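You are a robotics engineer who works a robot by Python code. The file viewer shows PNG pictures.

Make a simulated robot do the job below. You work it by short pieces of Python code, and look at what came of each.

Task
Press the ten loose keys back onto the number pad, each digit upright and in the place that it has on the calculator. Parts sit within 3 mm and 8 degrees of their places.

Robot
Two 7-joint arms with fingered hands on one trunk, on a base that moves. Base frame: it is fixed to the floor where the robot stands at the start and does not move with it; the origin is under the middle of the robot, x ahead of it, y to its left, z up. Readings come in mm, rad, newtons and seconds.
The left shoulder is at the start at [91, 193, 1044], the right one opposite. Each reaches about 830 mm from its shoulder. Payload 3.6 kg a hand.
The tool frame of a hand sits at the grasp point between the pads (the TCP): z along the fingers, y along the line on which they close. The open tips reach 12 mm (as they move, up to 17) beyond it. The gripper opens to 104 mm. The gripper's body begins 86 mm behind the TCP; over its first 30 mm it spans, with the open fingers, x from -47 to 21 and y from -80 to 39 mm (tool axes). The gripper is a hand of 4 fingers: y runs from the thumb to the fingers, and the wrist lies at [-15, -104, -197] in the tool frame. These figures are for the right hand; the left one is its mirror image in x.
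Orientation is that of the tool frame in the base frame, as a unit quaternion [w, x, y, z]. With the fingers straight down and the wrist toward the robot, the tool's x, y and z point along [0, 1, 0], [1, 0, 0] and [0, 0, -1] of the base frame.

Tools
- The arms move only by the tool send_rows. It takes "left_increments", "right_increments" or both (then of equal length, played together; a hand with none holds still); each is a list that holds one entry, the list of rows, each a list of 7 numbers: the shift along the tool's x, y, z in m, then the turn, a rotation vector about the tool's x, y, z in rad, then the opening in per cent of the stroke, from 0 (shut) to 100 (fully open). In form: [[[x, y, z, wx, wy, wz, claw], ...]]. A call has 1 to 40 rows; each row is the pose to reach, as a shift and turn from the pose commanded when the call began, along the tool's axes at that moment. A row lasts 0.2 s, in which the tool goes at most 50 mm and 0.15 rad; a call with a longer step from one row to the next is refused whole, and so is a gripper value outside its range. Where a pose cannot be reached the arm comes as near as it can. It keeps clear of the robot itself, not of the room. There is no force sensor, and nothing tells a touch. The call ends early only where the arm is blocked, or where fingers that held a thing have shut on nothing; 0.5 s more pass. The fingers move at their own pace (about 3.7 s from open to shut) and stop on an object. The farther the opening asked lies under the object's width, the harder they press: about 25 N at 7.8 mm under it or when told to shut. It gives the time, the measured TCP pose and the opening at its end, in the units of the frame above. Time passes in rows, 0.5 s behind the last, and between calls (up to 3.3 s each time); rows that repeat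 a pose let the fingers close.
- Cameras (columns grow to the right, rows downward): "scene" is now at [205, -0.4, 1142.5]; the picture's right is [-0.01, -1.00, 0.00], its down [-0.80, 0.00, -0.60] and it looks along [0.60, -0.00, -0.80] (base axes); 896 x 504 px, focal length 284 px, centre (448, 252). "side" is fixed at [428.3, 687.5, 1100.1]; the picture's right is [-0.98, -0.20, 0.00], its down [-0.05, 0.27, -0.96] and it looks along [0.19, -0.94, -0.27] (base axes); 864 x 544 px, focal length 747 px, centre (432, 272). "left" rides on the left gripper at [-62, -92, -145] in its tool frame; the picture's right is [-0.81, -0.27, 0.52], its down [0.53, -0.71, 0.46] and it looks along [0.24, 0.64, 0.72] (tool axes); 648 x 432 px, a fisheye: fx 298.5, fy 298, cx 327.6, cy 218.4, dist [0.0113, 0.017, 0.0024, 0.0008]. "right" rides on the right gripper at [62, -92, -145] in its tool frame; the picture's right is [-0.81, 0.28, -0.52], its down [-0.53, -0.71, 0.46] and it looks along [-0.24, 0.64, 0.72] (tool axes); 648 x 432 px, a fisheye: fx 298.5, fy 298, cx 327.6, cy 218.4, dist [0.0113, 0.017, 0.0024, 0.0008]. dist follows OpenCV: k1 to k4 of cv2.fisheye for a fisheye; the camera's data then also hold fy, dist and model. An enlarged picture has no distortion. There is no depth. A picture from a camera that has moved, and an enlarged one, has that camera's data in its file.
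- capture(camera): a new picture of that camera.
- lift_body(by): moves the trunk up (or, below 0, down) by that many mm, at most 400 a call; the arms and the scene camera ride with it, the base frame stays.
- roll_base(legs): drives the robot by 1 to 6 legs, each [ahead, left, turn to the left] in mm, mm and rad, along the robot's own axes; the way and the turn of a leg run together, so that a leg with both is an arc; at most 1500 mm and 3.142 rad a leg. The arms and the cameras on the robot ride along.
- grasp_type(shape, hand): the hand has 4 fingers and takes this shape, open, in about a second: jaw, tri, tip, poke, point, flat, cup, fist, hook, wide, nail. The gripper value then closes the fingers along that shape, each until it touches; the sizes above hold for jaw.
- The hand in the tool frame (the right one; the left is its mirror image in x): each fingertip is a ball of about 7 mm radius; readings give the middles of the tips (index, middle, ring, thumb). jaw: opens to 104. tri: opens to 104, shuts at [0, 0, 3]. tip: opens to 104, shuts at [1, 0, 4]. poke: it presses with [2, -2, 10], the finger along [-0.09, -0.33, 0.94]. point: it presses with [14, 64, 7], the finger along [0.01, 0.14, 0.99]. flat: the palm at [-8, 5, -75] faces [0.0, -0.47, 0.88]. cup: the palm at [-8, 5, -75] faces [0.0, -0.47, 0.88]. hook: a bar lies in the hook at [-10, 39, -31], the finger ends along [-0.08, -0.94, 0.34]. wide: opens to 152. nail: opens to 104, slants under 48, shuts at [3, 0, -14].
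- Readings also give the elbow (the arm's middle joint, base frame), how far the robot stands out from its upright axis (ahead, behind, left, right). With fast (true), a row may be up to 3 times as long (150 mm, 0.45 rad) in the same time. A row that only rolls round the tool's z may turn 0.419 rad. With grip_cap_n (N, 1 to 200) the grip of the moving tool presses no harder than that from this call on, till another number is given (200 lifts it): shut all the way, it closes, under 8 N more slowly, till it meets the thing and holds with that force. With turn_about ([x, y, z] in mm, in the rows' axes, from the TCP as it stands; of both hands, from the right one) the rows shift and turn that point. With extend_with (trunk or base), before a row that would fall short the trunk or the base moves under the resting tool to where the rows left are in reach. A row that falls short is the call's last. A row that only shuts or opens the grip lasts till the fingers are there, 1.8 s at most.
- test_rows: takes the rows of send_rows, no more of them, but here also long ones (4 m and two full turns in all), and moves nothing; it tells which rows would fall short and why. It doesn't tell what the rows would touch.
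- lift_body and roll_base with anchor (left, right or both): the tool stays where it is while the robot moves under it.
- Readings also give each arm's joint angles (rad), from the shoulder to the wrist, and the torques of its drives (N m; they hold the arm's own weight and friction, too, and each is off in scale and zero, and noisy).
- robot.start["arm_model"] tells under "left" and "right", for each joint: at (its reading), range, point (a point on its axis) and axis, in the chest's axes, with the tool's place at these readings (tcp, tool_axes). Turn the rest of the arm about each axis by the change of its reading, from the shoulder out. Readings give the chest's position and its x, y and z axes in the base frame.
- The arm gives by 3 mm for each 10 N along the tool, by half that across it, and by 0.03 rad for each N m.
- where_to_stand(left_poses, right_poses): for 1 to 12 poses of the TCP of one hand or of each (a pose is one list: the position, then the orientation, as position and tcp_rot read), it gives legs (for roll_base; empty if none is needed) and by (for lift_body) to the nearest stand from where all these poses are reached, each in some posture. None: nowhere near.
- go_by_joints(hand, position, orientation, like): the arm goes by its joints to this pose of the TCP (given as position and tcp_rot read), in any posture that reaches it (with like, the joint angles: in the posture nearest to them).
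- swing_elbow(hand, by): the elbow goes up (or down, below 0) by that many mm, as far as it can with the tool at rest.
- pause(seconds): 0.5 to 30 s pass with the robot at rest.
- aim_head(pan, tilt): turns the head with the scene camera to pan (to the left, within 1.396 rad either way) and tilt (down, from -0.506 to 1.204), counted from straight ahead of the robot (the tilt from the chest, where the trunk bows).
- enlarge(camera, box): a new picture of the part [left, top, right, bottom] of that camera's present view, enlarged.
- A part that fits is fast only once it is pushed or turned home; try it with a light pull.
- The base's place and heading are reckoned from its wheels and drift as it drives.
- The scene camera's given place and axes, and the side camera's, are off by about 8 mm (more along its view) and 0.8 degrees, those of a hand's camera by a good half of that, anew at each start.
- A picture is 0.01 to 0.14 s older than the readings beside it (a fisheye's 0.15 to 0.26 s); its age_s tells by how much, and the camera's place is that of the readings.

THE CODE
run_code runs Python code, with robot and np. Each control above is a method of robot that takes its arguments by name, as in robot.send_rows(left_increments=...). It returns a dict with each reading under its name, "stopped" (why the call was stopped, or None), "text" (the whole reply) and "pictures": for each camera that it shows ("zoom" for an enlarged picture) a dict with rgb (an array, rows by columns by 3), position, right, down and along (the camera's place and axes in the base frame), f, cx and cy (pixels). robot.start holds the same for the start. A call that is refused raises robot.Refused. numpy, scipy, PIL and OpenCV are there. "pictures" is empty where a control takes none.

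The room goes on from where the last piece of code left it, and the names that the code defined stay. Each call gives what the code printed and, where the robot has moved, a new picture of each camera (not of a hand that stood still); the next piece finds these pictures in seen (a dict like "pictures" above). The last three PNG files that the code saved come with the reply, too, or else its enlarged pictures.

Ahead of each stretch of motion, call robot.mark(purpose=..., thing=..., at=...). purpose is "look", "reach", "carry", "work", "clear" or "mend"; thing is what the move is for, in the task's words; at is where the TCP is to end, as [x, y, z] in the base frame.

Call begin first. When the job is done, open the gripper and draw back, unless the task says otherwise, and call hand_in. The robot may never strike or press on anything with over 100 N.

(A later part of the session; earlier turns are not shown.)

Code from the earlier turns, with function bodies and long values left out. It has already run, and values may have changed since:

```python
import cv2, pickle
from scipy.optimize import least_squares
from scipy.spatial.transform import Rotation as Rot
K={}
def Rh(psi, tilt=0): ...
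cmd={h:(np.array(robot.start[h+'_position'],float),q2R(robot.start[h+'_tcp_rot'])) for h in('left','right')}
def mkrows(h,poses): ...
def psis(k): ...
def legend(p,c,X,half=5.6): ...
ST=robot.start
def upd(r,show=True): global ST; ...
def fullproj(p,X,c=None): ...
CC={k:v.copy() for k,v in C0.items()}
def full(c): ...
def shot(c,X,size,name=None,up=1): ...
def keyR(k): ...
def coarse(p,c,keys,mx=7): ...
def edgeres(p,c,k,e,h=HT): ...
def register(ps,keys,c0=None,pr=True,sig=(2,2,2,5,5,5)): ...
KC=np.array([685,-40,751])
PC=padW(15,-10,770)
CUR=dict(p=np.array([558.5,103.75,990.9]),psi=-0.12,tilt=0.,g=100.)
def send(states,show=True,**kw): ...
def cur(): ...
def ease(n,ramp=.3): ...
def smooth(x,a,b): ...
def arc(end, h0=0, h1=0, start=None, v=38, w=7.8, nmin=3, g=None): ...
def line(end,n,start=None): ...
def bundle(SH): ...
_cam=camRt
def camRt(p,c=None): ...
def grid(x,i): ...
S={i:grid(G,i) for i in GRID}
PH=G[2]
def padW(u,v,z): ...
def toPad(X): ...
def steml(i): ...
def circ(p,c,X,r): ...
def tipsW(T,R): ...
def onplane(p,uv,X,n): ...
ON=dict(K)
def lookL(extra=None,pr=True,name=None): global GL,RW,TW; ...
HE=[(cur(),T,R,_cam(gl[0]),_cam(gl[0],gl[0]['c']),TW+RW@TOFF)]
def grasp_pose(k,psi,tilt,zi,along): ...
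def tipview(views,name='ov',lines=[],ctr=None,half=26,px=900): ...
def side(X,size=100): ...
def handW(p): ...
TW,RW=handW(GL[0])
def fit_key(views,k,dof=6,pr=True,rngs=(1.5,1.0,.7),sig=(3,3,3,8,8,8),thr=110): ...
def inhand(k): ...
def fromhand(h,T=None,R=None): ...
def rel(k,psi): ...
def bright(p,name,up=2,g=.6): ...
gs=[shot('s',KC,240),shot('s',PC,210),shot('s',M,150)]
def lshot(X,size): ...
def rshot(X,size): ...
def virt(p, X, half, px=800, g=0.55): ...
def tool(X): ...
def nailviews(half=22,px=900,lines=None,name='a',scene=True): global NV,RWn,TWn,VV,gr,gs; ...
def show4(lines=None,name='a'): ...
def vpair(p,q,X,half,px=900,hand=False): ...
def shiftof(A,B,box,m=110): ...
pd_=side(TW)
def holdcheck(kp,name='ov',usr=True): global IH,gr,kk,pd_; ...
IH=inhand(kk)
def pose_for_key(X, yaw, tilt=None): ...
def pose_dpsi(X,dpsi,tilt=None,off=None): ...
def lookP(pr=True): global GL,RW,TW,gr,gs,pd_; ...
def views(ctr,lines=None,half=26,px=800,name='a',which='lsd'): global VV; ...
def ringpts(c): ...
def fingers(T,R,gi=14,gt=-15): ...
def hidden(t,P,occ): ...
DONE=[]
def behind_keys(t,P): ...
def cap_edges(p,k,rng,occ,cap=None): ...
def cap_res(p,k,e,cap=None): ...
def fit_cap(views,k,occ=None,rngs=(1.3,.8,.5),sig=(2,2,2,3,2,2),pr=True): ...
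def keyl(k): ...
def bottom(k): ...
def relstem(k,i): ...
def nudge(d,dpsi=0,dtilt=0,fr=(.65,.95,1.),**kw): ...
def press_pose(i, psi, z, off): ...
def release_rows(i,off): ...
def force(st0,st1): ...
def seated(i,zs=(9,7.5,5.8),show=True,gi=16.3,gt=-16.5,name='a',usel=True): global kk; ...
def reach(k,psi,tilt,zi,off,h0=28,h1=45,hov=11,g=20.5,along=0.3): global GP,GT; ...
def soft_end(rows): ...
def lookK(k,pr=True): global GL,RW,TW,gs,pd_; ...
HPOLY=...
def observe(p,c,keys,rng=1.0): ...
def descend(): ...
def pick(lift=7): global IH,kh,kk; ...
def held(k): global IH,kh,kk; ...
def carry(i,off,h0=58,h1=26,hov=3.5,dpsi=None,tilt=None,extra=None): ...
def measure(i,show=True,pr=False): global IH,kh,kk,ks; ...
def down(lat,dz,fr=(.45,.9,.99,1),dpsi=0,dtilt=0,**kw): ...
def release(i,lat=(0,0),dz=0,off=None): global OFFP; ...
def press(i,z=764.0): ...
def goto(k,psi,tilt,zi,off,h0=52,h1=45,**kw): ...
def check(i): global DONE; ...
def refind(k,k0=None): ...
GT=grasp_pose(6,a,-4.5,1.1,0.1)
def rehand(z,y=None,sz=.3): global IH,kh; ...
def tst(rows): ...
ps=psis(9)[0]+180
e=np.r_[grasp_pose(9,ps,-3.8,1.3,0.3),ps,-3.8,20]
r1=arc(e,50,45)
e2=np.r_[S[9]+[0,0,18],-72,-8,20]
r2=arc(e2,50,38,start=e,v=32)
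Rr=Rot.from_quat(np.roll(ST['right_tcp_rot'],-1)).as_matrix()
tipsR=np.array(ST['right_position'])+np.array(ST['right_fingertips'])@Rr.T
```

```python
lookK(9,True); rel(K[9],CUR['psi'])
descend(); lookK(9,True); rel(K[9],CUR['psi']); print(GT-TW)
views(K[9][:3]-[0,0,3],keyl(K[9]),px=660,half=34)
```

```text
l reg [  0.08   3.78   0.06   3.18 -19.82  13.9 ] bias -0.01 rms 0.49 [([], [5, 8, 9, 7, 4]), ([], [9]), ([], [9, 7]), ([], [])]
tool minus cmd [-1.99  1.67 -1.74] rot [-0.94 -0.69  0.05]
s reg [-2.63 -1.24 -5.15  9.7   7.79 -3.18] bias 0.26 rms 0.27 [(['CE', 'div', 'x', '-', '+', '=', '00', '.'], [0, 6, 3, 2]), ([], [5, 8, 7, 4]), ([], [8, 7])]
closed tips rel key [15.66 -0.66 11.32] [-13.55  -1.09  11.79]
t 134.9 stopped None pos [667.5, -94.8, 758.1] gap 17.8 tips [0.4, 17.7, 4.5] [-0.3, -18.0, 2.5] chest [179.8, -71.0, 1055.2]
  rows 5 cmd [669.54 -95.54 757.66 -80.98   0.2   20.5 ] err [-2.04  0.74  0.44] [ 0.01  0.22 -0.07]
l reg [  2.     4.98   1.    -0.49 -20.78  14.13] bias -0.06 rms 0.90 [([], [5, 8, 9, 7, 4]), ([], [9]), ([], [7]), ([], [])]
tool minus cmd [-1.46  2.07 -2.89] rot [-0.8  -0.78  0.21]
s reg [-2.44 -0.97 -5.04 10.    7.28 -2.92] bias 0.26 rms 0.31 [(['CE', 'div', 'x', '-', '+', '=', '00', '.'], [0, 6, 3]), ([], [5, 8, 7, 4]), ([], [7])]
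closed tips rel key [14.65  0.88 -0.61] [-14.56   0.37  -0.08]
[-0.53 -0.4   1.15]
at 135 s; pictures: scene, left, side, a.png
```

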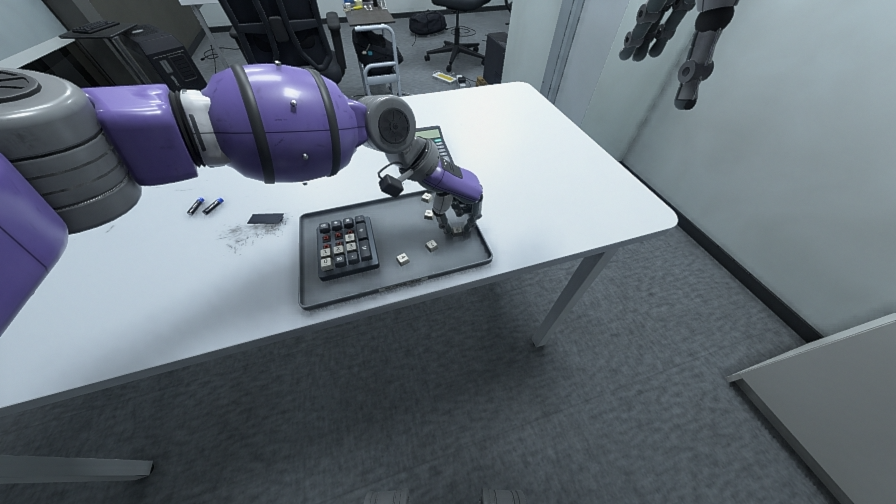

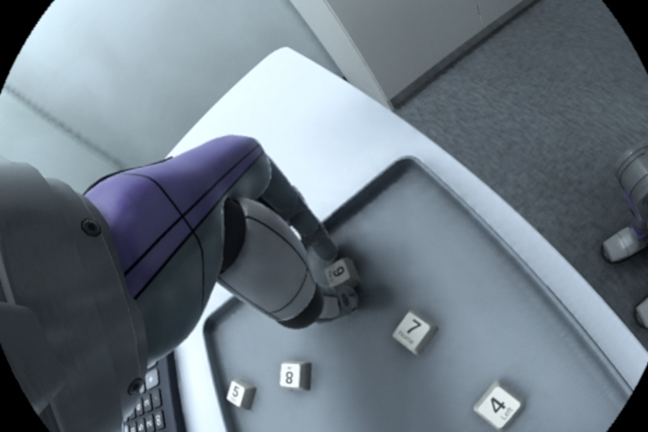

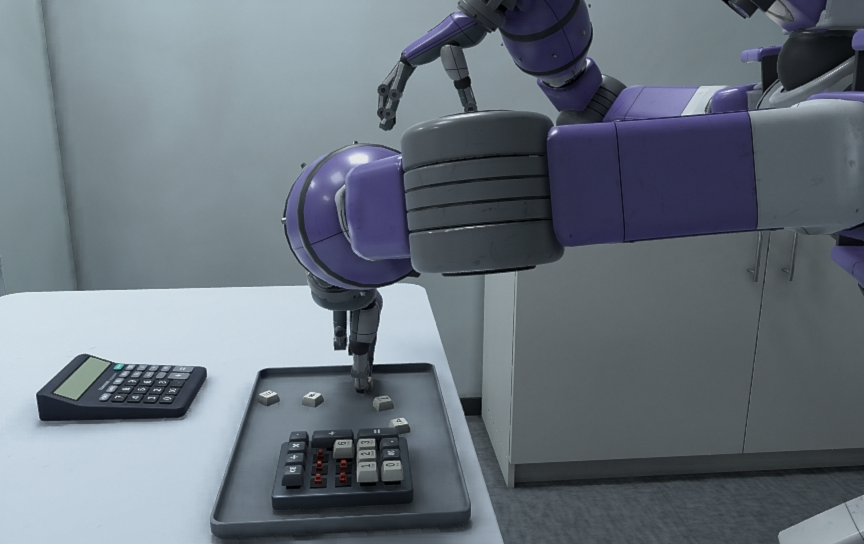

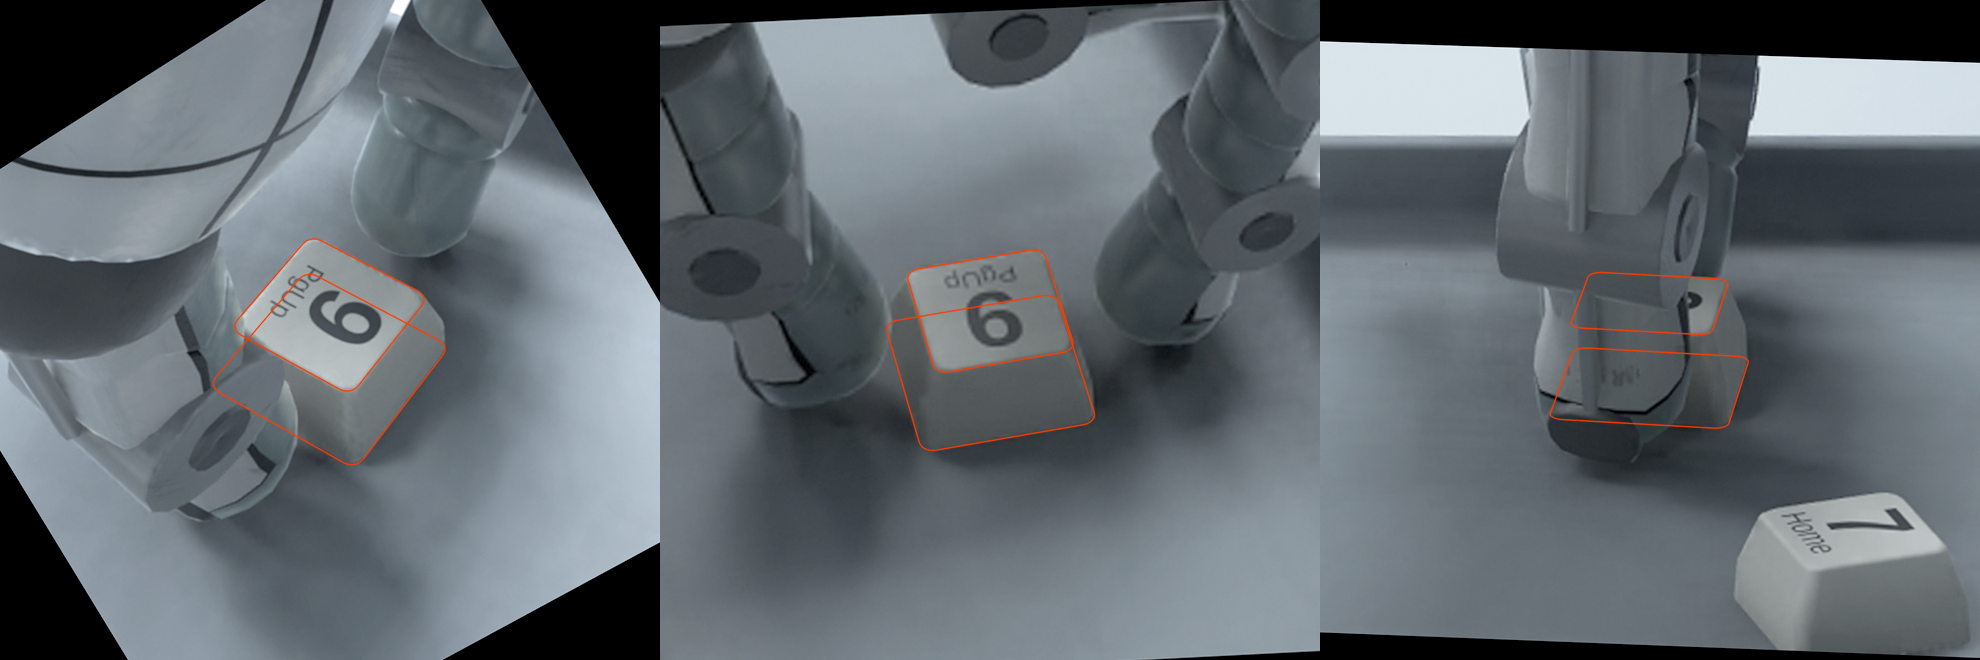

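```python
print(CC['l'])
P=[GL[0]]
for j in (9,7,4,8,5):
    try: P.append(shot('l',K[j][:3]-[0,0,4],60 if j!=9 else 50))
    except robot.Refused as e: print(j,e)
for sig in ((2,2,2,5,5,5),(2,2,2,1,1,1)):
    c=register(P,ON,sig=sig);T_,R_=handW(P[0]);print(T_-CUR['p'],np.degrees(Rot.from_matrix(R_@cmd['left'][1].T).as_rotvec()))
    for p in P:
        print({i:(len(e[0]),round(float(np.std(edgeres(p,c,ON[i],e))),2)) for i,e in p['ob'][1].items()})
```

```text
[-4.84  1.44  3.72 -7.38  0.75  9.54]
l reg [ -1.99   3.11   0.42 -10.25   0.55  10.35] bias 0.35 rms 0.50 [([], [5, 8, 9, 7, 4]), ([], [9]), ([], [7]), ([], [4]), ([], [8]), ([], [5])]
[-1.75  2.52 -2.11] [0.11 0.23 0.11]
{5: (36, 0.06), 8: (36, 0.11), 9: (25, 0.22), 7: (27, 0.06), 4: (36, 0.24)}
{9: (25, 0.89)}
{7: (36, 0.28)}
{4: (36, 0.45)}
{8: (36, 0.31)}
{5: (36, 0.23)}
l reg [-1.98  3.18  0.39 -9.86  0.4  10.21] bias 0.35 rms 0.50 [([], [5, 8, 9, 7, 4]), ([], [9]), ([], [7]), ([], [4]), ([], [8]), ([], [5])]
[-1.76  2.52 -2.08] [0.08 0.23 0.11]
{5: (36, 0.06), 8: (36, 0.11), 9: (25, 0.21), 7: (27, 0.06), 4: (36, 0.24)}
{9: (25, 0.94)}
{7: (36, 0.28)}
{4: (36, 0.46)}
{8: (36, 0.3)}
{5: (36, 0.23)}
at 135 s; pictures: 964_zoom.png, 965_zoom.png, 966_zoom.png
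```

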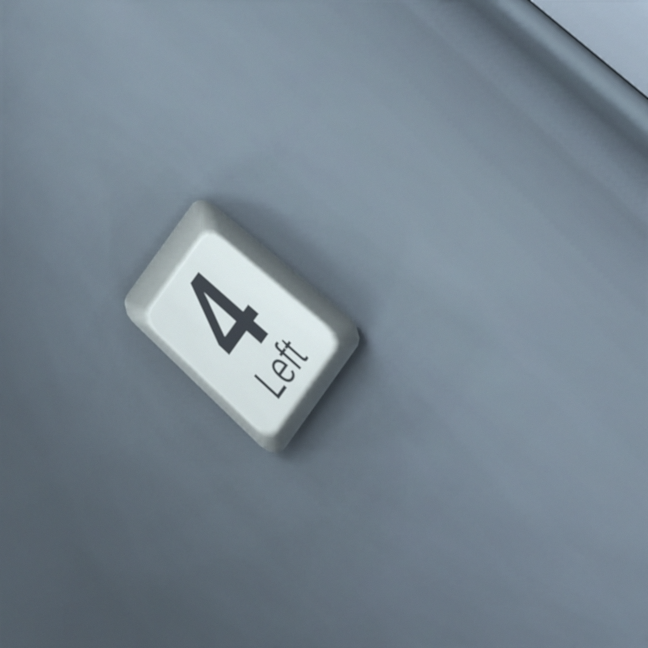

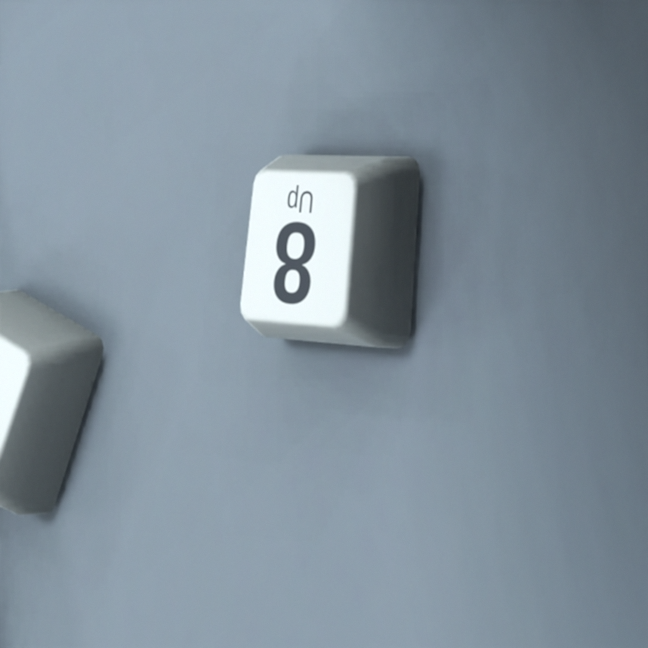

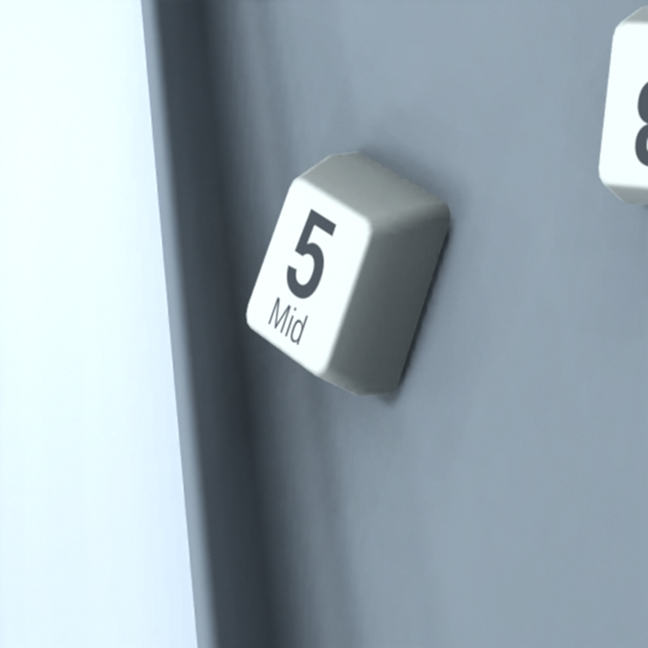

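```python
TW,RW=T_,R_; rel(K[9],CUR['psi']); print(GT-TW)
def lookK(k,pr=True):
    global TW,RW,GL,gs,pd_
    T=CUR['p'];R=cmd['left'][1]
    GL=[shot('l',T+R@np.array([-20,-10,20]),190),shot('l',T+R@np.array([0,0,10]),66)]
    ex=[(PC,130)]
    for j in ON:
        if j not in DONE and j!=k:
            u,v=fullproj(full('l'),ON[j][None,:3],CC['l'])[0]
            if 25<u<623 and 20<v<412 and cv2.pointPolygonTest(HPOLY,(float(u),float(v)),False)<0: ex.append((ON[j][:3]-[0,0,4],70))
    for X,sz in ex:
        try: GL.append(shot('l',X,sz))
        except robot.Refused: pass
    register(GL,ON,pr=pr);TW,RW=handW(GL[0])
    er=np.degrees(Rot.from_matrix(RW@R.T).as_rotvec())
    print('tool minus cmd',TW-T,'rot',er)
    HE.append((cur(),np.array(ST['left_position']),R,_cam(GL[0]),_cam(GL[0],GL[0]['c']),TW.copy()))
    gs=[shot('s',PC,210),shot('s',KC,240),shot('s',TW-[0,0,8],120)]
    register(gs,ON,pr=pr)
    pd_=side(TW-[0,0,8])
GT[2]-=0.25
pick()
```

```text
closed tips rel key [14.09  0.57 -0.07] [-15.11   0.12   0.99]
[-0.23 -0.85  0.34]
t 136.7 stopped None pos [667.6, -96.5, 764.6] gap 7.4 tips [-0.9, 10.8, 4.9] [0.4, -15.3, 3.7] chest [179.8, -71.1, 1055.2]
  rows 7 cmd [669.31 -96.39 764.75 -80.98   0.2    0.  ] err [-1.71 -0.11 -0.15] [-0.1   0.21 -0.07]
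tool minus cmd [-1.69  3.12 -2.79] rot [-0.02  0.2   0.18]
planned in hand [ 0.02 -0.29  4.  ]
score 80 key [ 667.48  -92.27  758.24 -172.6     0.93    1.6 ] in hand [ 0.04 -1.    3.72]
closed tips rel key [15.59  0.21 -0.24] [-13.6   -0.28   0.77]
at 137 s; pictures: scene, left, side, a.png
```

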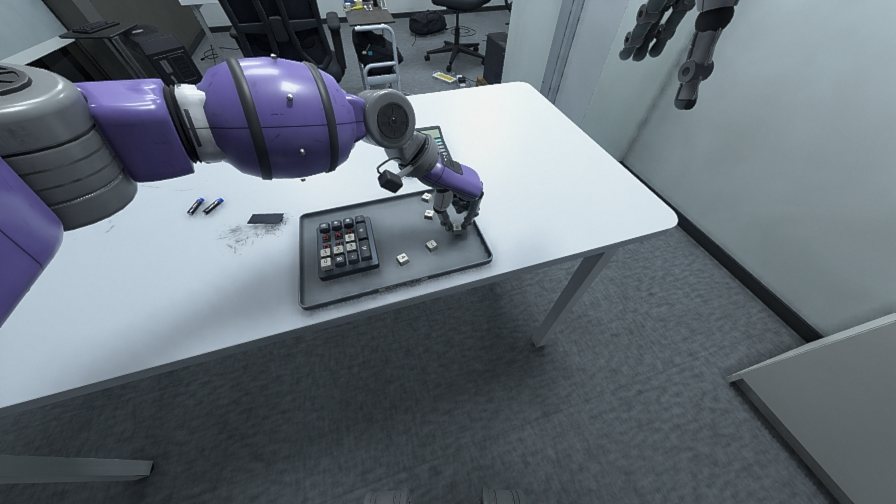

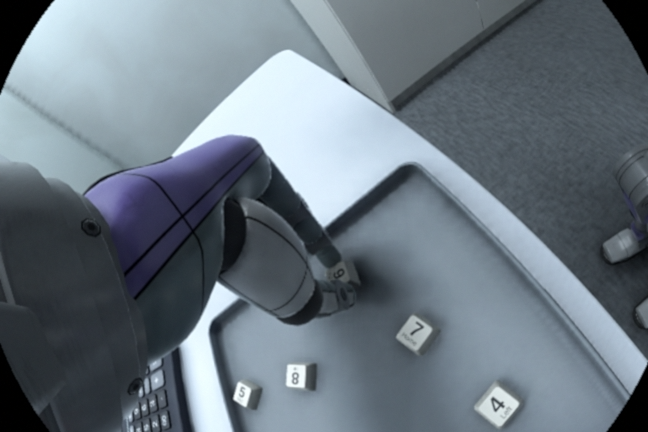

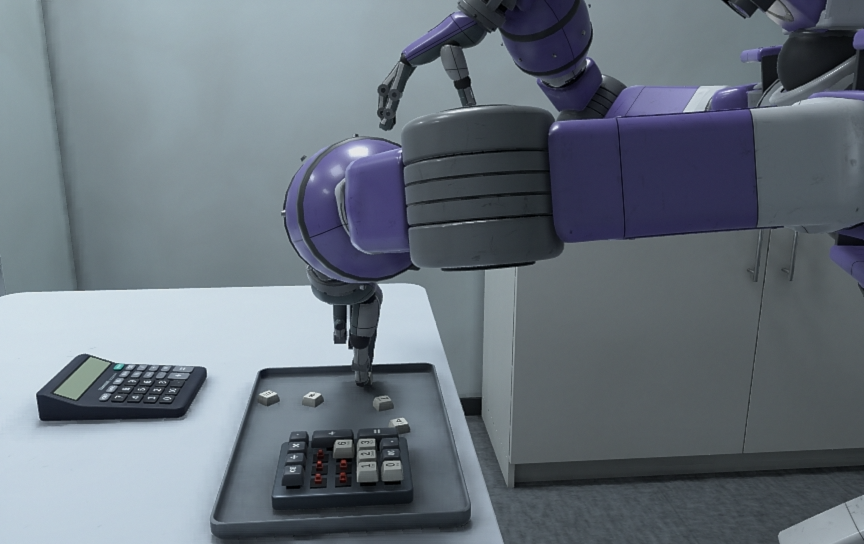

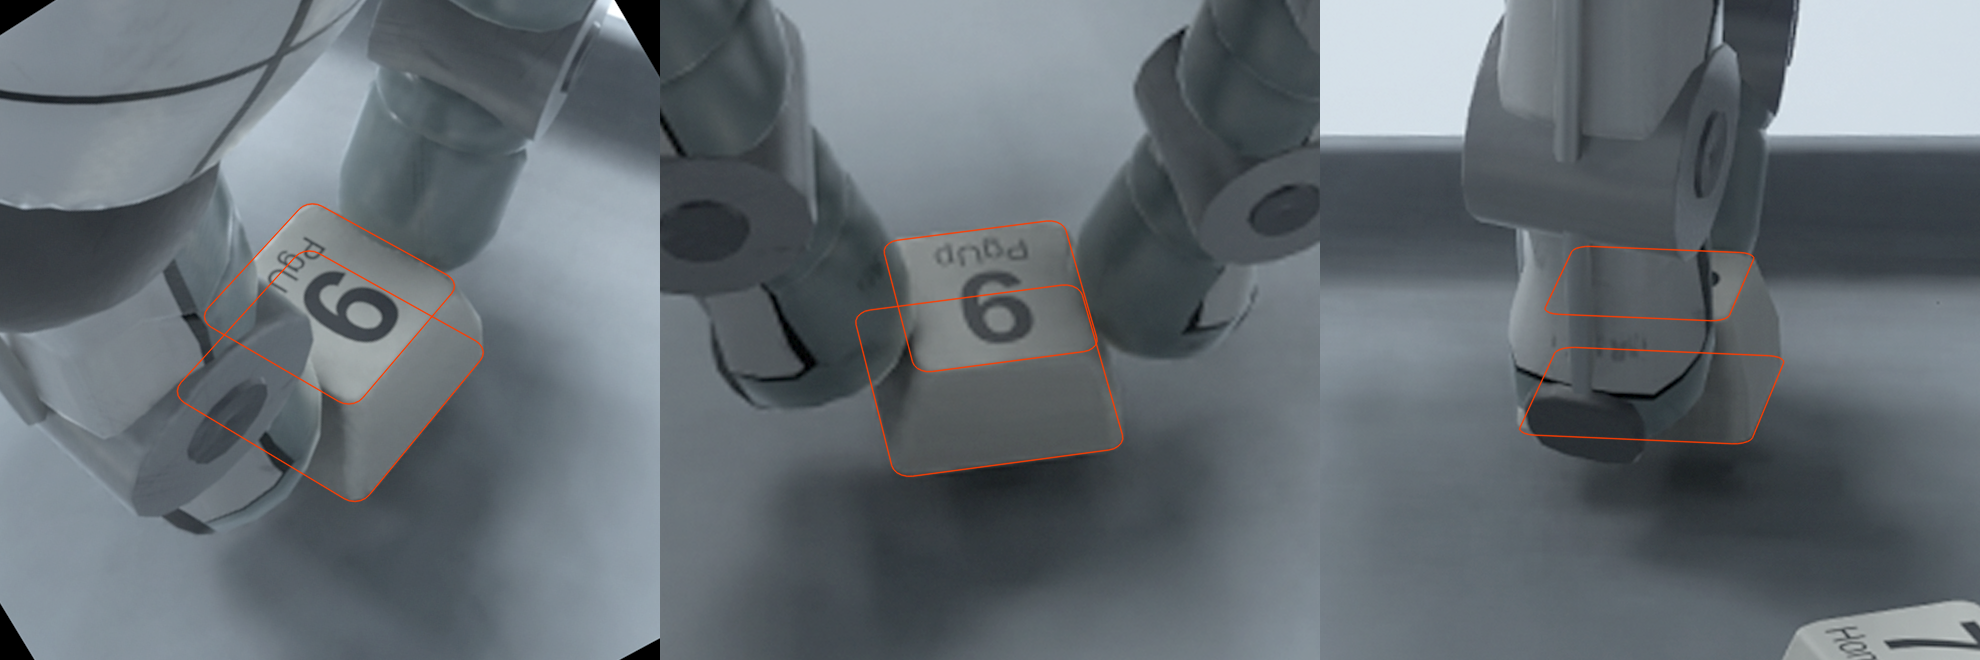

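```python
rehand(4.2)
kc=fromhand(IH); dp=(PH+.2-kc[3])%360; print(dp,kc)
e=pose_dpsi(S[9]+[0,0,15],dp,7.5,np.array([0.3,2.4,-1.4]))
print('wrist to right hand',min(np.linalg.norm(tipsR-(x[:3]+Rh(x[3],x[4])@np.array([15,-150,-290])),axis=1).min() for x in arc(e,50,38,v=32)))
carry(9,np.array([0.3,2.4,-1.4]),h0=50,h1=38,hov=5.2,dpsi=dp,tilt=7.5)
```

```text
in hand [ 0.19 -1.    4.05] [ 667.63  -92.24  757.91 -173.25   -1.35    1.76] 33
190.4364159579005 [ 667.63  -92.24  757.91 -173.25   -1.35    1.76]
wrist to right hand 257.7306796477613
31 rows, lowest over the pad 800.6526993862134 left hand would fall short: row 27, 28, 29, 30, 31 (row 27: joint 6, 7 at its end (1 is at the shoulder); short by 1.0 mm and 0.576 rad; another posture of the arm reaches the last pose; with extend_with the robot looks for a place from which the rows are in reach)
Traceback (most recent call last):
  File "code84", line 5, in <module>
    carry(9,np.array([0.3,2.4,-1.4]),h0=50,h1=38,hov=5.2,dpsi=dp,tilt=7.5)
    ~~~~~^^^^^^^^^^^^^^^^^^^^^^^^^^^^^^^^^^^^^^^^^^^^^^^^^^^^^^^^^^^^^^^^^
  File "code54", line 11, in carry
    assert low>790 and 'every' in t
           ^^^^^^^^^^^^^^^^^^^^^^^^
AssertionError
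at 137 s; pictures: scene, side
```

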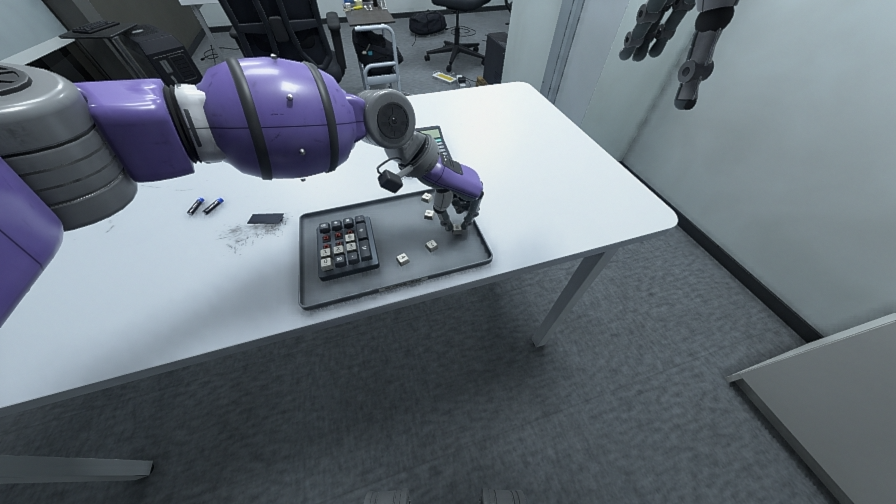

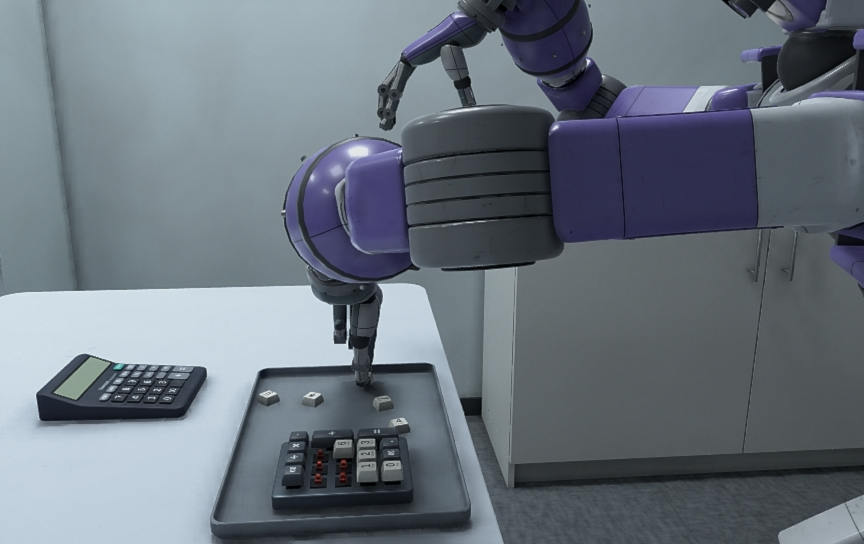

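```python
am=robot.start['arm_model']['left']
print(ST['left_joint angles'],ST['left_elbow'])
print(am)
def tst(rows): return robot.test_rows(left_increments=[mkrows('left',[(x[:3],Rh(x[3],x[4]),x[5]) for x in rows])])['text'].split('\n')[0][:330]
for tl in (7.5,4,0.2,10):
    e=pose_dpsi(S[9]+[0,0,15],dp,tl,np.array([0.3,2.4,-1.4]))
    print(tl,tst(arc(e,50,38,v=32)))
e=pose_dpsi(S[3]+[0,0,25],dp,7.5,np.array([0.3,2.4,-1.4]));print('via3',tst(arc(e,50,38,v=32)))
```

```text
[2.162, 0.442, -1.792, 1.44, 1.929, -0.768, -0.593] [492.2, 229.7, 1027.3]
{'at': array([ 1.95,  0.87, -0.69,  2.32,  1.25, -2.01,  1.13]), 'range': array([[-1.15,  2.97],
       [-0.4 ,  2.57],
       [-2.57,  2.57],
       [ 0.03,  2.51],
       [-2.86,  2.86],
       [-2.01,  2.01],
       [-3.  ,  3.  ]]), 'point': array([[ 20. , 124.6,   0. ],
       [ 20. , 192.6,   0. ],
       [ 76.3, 263.9,  22.6],
       [212.3, 418.2, 101.6],
       [201.5, 350.8, 170. ],
       [144.5, 190.3, 266.7],
       [197. , 190.3, 250.2]]), 'axis': array([[ 0.  , -1.  ,  0.  ],
       [-0.37,  0.  ,  0.93],
       [-0.6 , -0.76, -0.24],
       [ 0.78, -0.5 , -0.37],
       [ 0.29,  0.82, -0.49],
       [-0.27, -0.42, -0.86],
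       [-0.95,  0.  ,  0.3 ]]), 'slides': [False, False, False, False, False, False, False], 'tcp': array([344.1, 175.1, 167. ]), 'tool_axes': array([[ 0.  ,  1.  , -0.  ],
       [ 0.81, -0.  ,  0.58],
       [ 0.58, -0.  , -0.81]])}
7.5 left hand would fall short: row 27, 28, 29 (row 27: joint 6, 7 at its end (1 is at the shoulder); short by 1.0 mm and 0.576 rad; another posture of the arm reaches the last pose; with extend_with the robot looks for a place from which the rows are in reach)
4 left hand would fall short: row 27, 28, 29 (row 27: joint 6, 7 at its end (1 is at the shoulder); short by 2.0 mm and 0.593 rad; another posture of the arm reaches the last pose; with extend_with the robot looks for a place from which the rows are in reach)
0.2 left hand would fall short: row 27, 28, 29 (row 27: joint 6, 7 at its end (1 is at the shoulder); short by 1.0 mm and 0.646 rad; another posture of the arm reaches the last pose; with extend_with the robot looks for a place from which the rows are in reach)
10 left hand would fall short: row 27, 28, 29 (row 27: joint 6, 7 at its end (1 is at the shoulder); short by 1.0 mm and 0.576 rad; another posture of the arm reaches the last pose; with extend_with the robot looks for a place from which the rows are in reach)
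via3 left hand would fall short: row 27, 28, 29 (row 27: joint 6, 7 at its end (1 is at the shoulder); short by 2.0 mm and 0.349 rad; another posture of the arm reaches the last pose; with extend_with the robot looks for a place from which the rows are in reach)
at 137 s; pictures: scene, side
```

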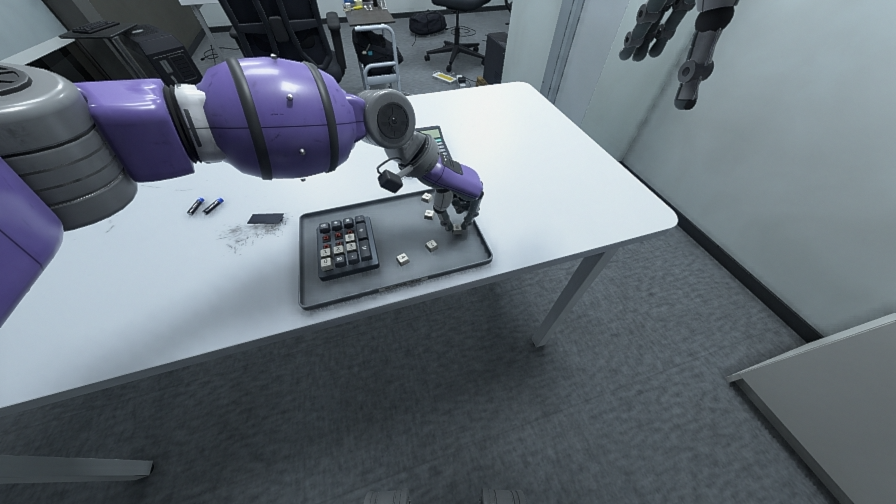

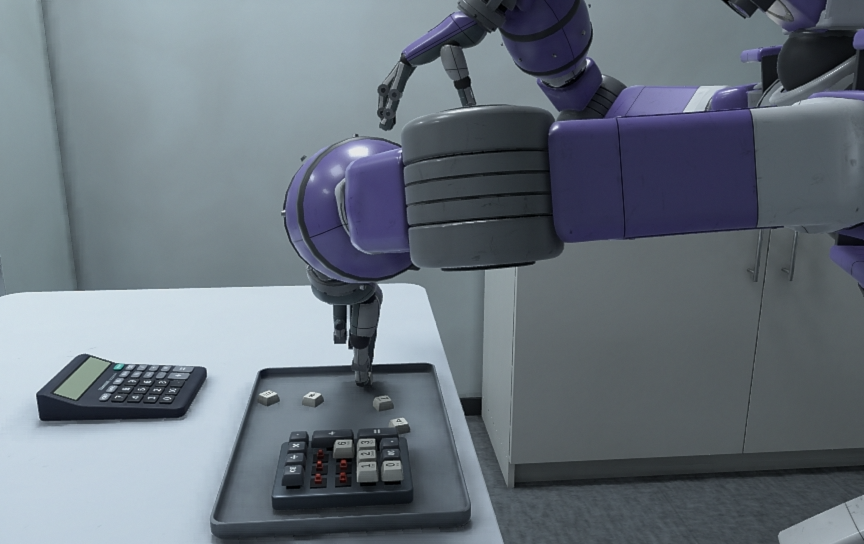

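```python
print({k:ST[k] for k in ST if 'chest' in k or 'trunk' in k})
AX=am['axis']/np.linalg.norm(am['axis'],axis=1)[:,None]
def chestT():
    ks=[k for k in ST if 'chest' in k];return ks
def fk(q,Cp,Cr):
    R=np.eye(3);t=np.zeros(3);pts=[]
    for j in range(7):
        pts.append(R@am['point'][j]+t)
        Rj=Rot.from_rotvec(AX[j]*(q[j]-am['at'][j])).as_matrix()
        t=t+R@(am['point'][j]-Rj@am['point'][j]);R=R@Rj
    U,_,V=np.linalg.svd(am['tool_axes'].T)
    return Cp+Cr@(R@am['tcp']+t),Cr@R@(U@V),Cp+np.array(pts)@Cr.T
```

```text
{'trunk travel left (down, up)': [-272.0, 264.0], 'chest position': [179.8, -71.1, 1055.2], 'chest axes': [[0.8129, -0.0016, -0.5825], [0.002, 1.0, 0.0], [0.5825, -0.0012, 0.8129]]}
at 137 s; pictures: none, as the robot has not moved
```

```python
Cp=np.array(ST['chest position']);Cr=np.array(ST['chest axes']).T
q0=np.array(ST['left_joint angles'])
p,R,pts=fk(q0,Cp,Cr);print(p,ST['left_position'],np.degrees(Rot.from_matrix(R@cmd['left'][1].T).as_rotvec()),pts[3],ST['left_elbow'],pts[5],pts[6])
def ik(s,ez,q):
    Rt=Rh(s[3],s[4])
    def r(x):
        p,R,pts=fk(x,Cp,Cr)
        return np.r_[p-s[:3],200*Rot.from_matrix(R@Rt.T).as_rotvec(),.1*(pts[3][2]-ez),.5*(x-q)]
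    x=least_squares(r,q).x;return x,fk(x,Cp,Cr)[2][3]
e=pose_dpsi(S[9]+[0,0,15],dp,7.5,np.array([0.3,2.4,-1.4]));rows=arc(e,50,38,v=32)
for ez in (980,1027,1080,1130,1180,1230):
    q=q0.copy();mx=np.zeros(7)
    for n,s in enumerate(rows[::2]+[rows[-1]]):
        q,el=ik(s,1027+(ez-1027)*min(1,n/10),q);mx=np.maximum(mx,np.abs(q))
    print(ez,q,el,mx[4:])
```

```text
[666.34 -96.46 763.26] [667.6, -96.5, 764.6] [0.03 0.28 0.07] [ 490.54  228.61 1028.19] [492.2, 229.7, 1027.3] [665.76   8.24 960.89] [670.75 -24.25 916.75]
980 [ 1.95  0.49 -1.36  1.5   1.2  -2.14  2.84] [477.79 243.99 980.  ] [1.91 2.19 2.84]
1027 [ 2.14  0.51 -1.65  1.5   1.41 -1.96  2.89] [ 483.24  246.7  1027.  ] [1.91 2.01 2.89]
1080 [ 2.36  0.46 -1.98  1.5   1.63 -1.75  2.9 ] [ 486.23  235.05 1080.  ] [1.91 1.81 2.9 ]
1130 [ 2.55  0.35 -2.29  1.5   1.85 -1.54  2.86] [ 485.35  206.7  1130.  ] [1.91 1.6  2.86]
1180 [ 2.73  0.12 -2.67  1.5   2.18 -1.26  2.73] [ 477.51  145.78 1180.  ] [2.18 1.35 2.73]
1230 [ 2.82 -0.17 -3.02  1.5   2.63 -1.03  2.46] [ 461.98   64.78 1200.04] [2.63 1.09 2.46]
at 137 s; pictures: none, as the robot has not moved
```

```python
for d in (120,150,165,175,182,186):
    e=pose_dpsi(S[9]+[0,0,15],d,7.5,np.array([0.3,2.4,-1.4]));r_=arc(e,50,38,v=32)
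    print(d,len(r_),tst(r_)[:170])
e=pose_dpsi(S[9]+[0,0,15],dp,7.5,np.array([0.3,2.4,-1.4]))
for h0,h1,w in((50,38,6),(90,60,7.8),(120,100,7.8),(40,30,8.4)):
    r_=arc(e,h0,h1,v=32,w=w);print(h0,h1,w,len(r_),tst(r_)[:170])
r_=arc(e,50,38,v=32)
for n in (20,22,24,25,26,27): print(n,r_[n-1],tst(r_[:n])[:170])
```

```text
120 20 every row is in reach
150 24 every row is in reach
165 26 every row is in reach
175 27 every row is in reach
182 28 left hand would fall short: row 27, 28 (row 27: joint 6, 7 at its end (1 is at the shoulder); short by 1.0 mm and 0.681 rad; another posture of the arm reaches the last p
186 28 left hand would fall short: row 26, 27, 28 (row 26: joint 6, 7 at its end (1 is at the shoulder); short by 2.0 mm and 0.681 rad; another posture of the arm reaches the la
50 38 6 36 left hand would fall short: row 33, 34, 35, 36 (row 33: joint 6, 7 at its end (1 is at the shoulder); short by 1.0 mm and 0.663 rad; another posture of the arm reaches th
90 60 7.8 29 left hand would fall short: row 26, 27, 28, 29 (row 26: joint 6, 7 at its end (1 is at the shoulder); short by 2.0 mm and 0.663 rad; another posture of the arm reaches th
120 100 7.8 30 left hand would fall short: row 27, 28, 29, 30 (row 27: joint 6, 7 at its end (1 is at the shoulder); short by 2.0 mm and 0.628 rad; another posture of the arm reaches th
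40 30 8.4 27 left hand would fall short: row 25, 26, 27 (row 25: joint 6, 7 at its end (1 is at the shoulder); short by 2.0 mm and 0.593 rad; another posture of the arm reaches the la
20 [655.75  49.31 811.84  54.13   5.38   0.  ] every row is in reach
22 [654.43  63.47 810.69  69.04   5.95   0.  ] every row is in reach
24 [653.18  76.97 808.51  83.95   6.52   0.  ] every row is in reach
25 [652.58  83.43 806.83  91.4    6.81   0.  ] every row is in reach
26 [652.    89.65 804.44  98.83   7.09   0.  ] every row is in reach
27 [651.49  95.16 800.95 105.49   7.35   0.  ] left hand would fall short: row 27 (row 27: joint 6, 7 at its end (1 is at the shoulder); short by 1.0 mm and 0.576 rad; another posture of the arm reaches the last pose;
at 137 s; pictures: scene, side
```

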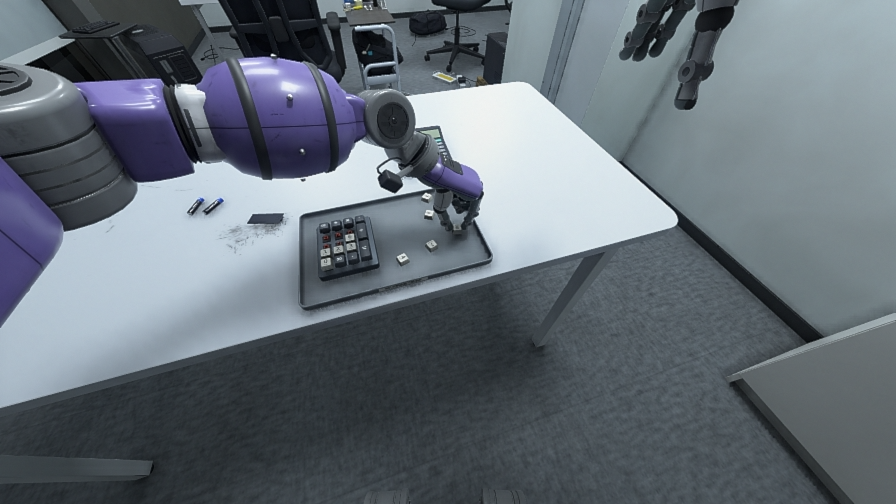

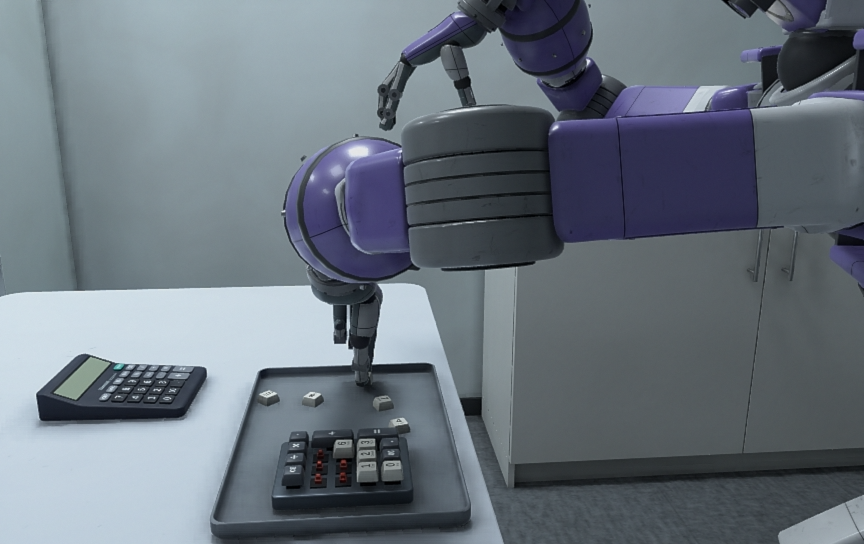

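```python
mkrows0=mkrows
def mkrows(hand,rows,*a,**k):
    out=mkrows0(hand,rows,*a,**k);prev=np.zeros(3)
    for r in out:
        v=np.array(r[3:6]);n=np.linalg.norm(v)
        if n>1:
            w=v*(1-2*np.pi/n)
            if np.linalg.norm(w-prev)<np.linalg.norm(v-prev): v=w;r[3:6]=[float(x) for x in v]
        prev=v
    return out
print(tst(r_))
```

```text
every row is in reach
at 137 s; pictures: scene, side
```

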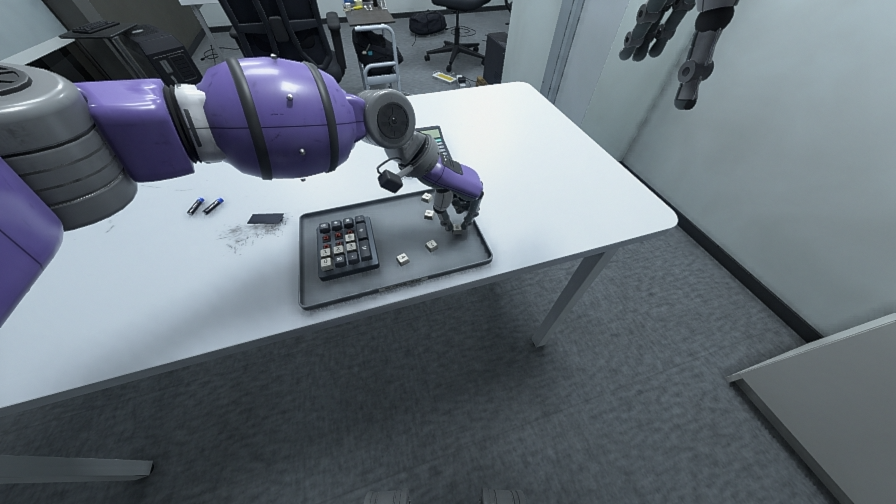

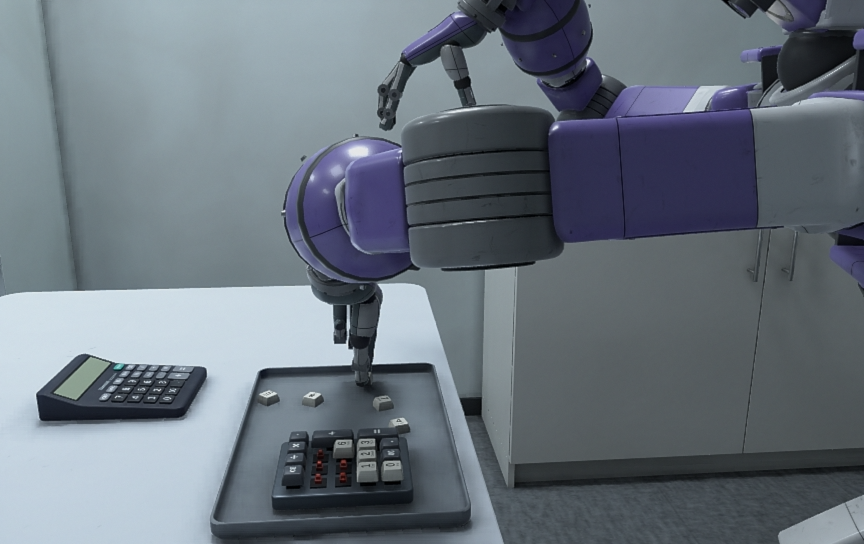

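```python
carry(9,np.array([0.3,2.4,-1.4]),h0=50,h1=38,hov=5.5,dpsi=dp,tilt=7.0);print(ST['left_joint angles'])
```

```text
31 rows, lowest over the pad 800.9579718482601 every row is in reach
t 143.0 stopped None pos [649.7, 100.2, 786.6] gap 7.4 tips [-0.9, 10.8, 4.9] [0.4, -15.3, 3.7] chest [181.4, -71.5, 1057.2]
  rows 31 cmd [650.4  101.02 786.18 109.45   7.     0.  ] err [-0.7  -0.82  0.42] [0.29 0.44 0.02]
cap [651.82 102.1  780.46  18.66  -6.52  -0.92] n [11, 59] res 0.26
cap [651.23 101.98 781.02  17.68  -7.7   -1.31] n [34, 11, 59] res 0.20
tool-cmd [ 0.28  2.1  -1.2 ] in hand [ 0.18 -0.96  4.16]
  hand bottom rel stem [-0.21 -0.15  5.62] yaw -0.0 tilt (about u, v) [-5.2  -1.62]
  fixed bottom rel stem [ 0.26 -0.24  5.14] yaw 1.7 tilt (about u, v) [-6.5   1.02]
  all bottom rel stem [-0.33 -0.38  5.73] yaw 0.7 tilt (about u, v) [-7.74  0.99]
  lowest z: index 772.0 thumb 775.3
[2.374, 0.443, -2.012, 1.499, 1.649, -1.744, 2.904]
at 143 s; pictures: scene, left, side, a.png
```

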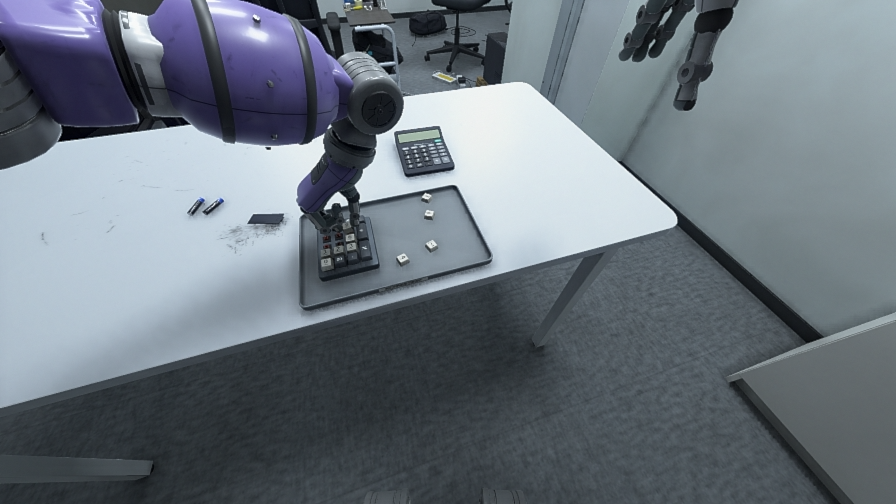

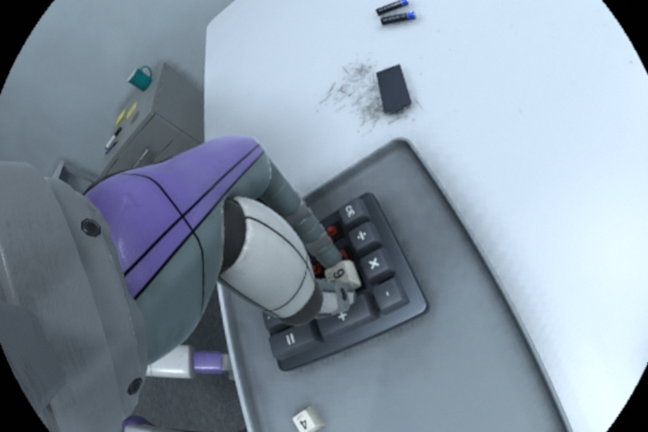

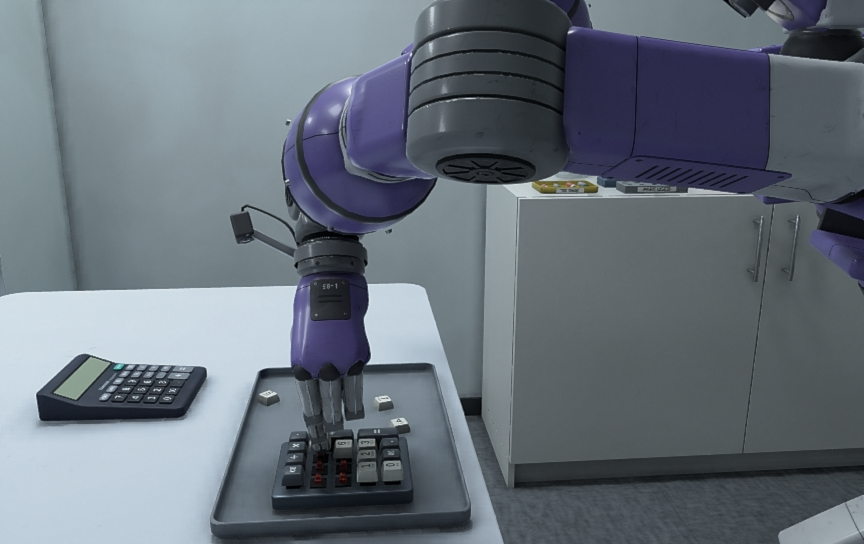

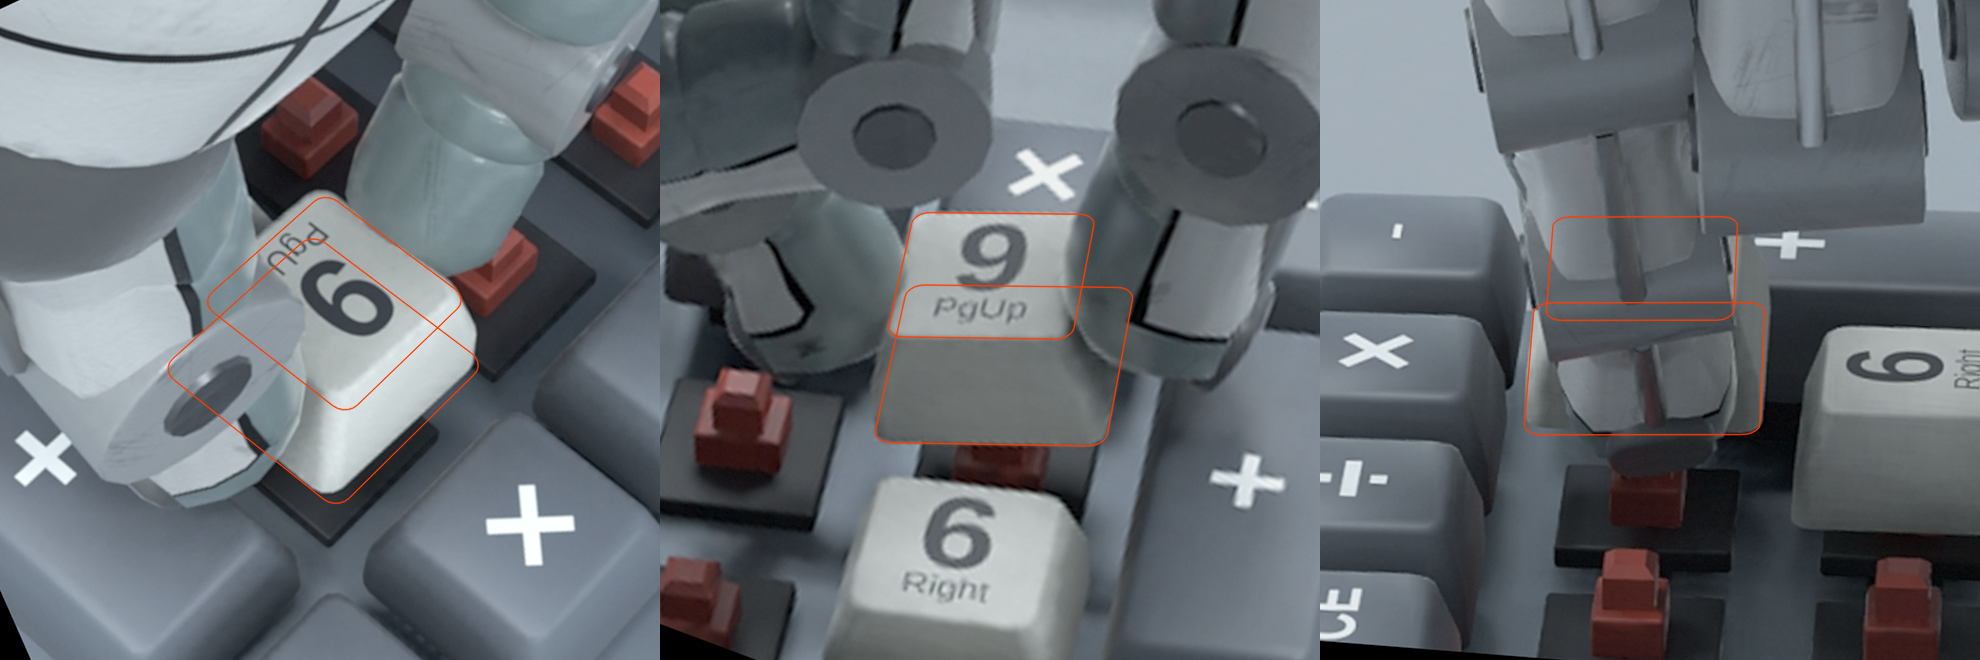

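```python
down([0.15,0.15],3.5,dtilt=-0.7,dpsi=-0.4); measure(9)
```

```text
t 143.9 stopped None pos [649.2, 100.4, 784.2] gap 7.4 tips [-0.9, 10.8, 4.9] [0.4, -15.3, 3.7] chest [181.2, -71.2, 1053.7]
  rows 4 cmd [650.57 101.06 782.71 109.05   6.3    0.  ] err [-1.37 -0.66  1.49] [ 0.04 -0.11 -0.25]
cap [651.87 102.18 777.83  17.74  -6.57  -0.94] n [10, 59] res 0.16
cap [651.77 102.02 777.99  16.83  -7.08  -1.04] n [35, 8, 60] res 0.26
tool-cmd [ 0.44  2.08 -1.26] in hand [ 0.18 -0.98  4.16]
  hand bottom rel stem [ 0.15 -0.14  2.08] yaw -0.6 tilt (about u, v) [-4.76 -1.88]
  fixed bottom rel stem [ 0.34 -0.18  2.52] yaw 0.8 tilt (about u, v) [-6.55  1.02]
  all bottom rel stem [ 0.18 -0.39  2.69] yaw -0.2 tilt (about u, v) [-7.07  1.08]
  lowest z: index 768.6 thumb 771.7
at 144 s; pictures: scene, side, a.png
```

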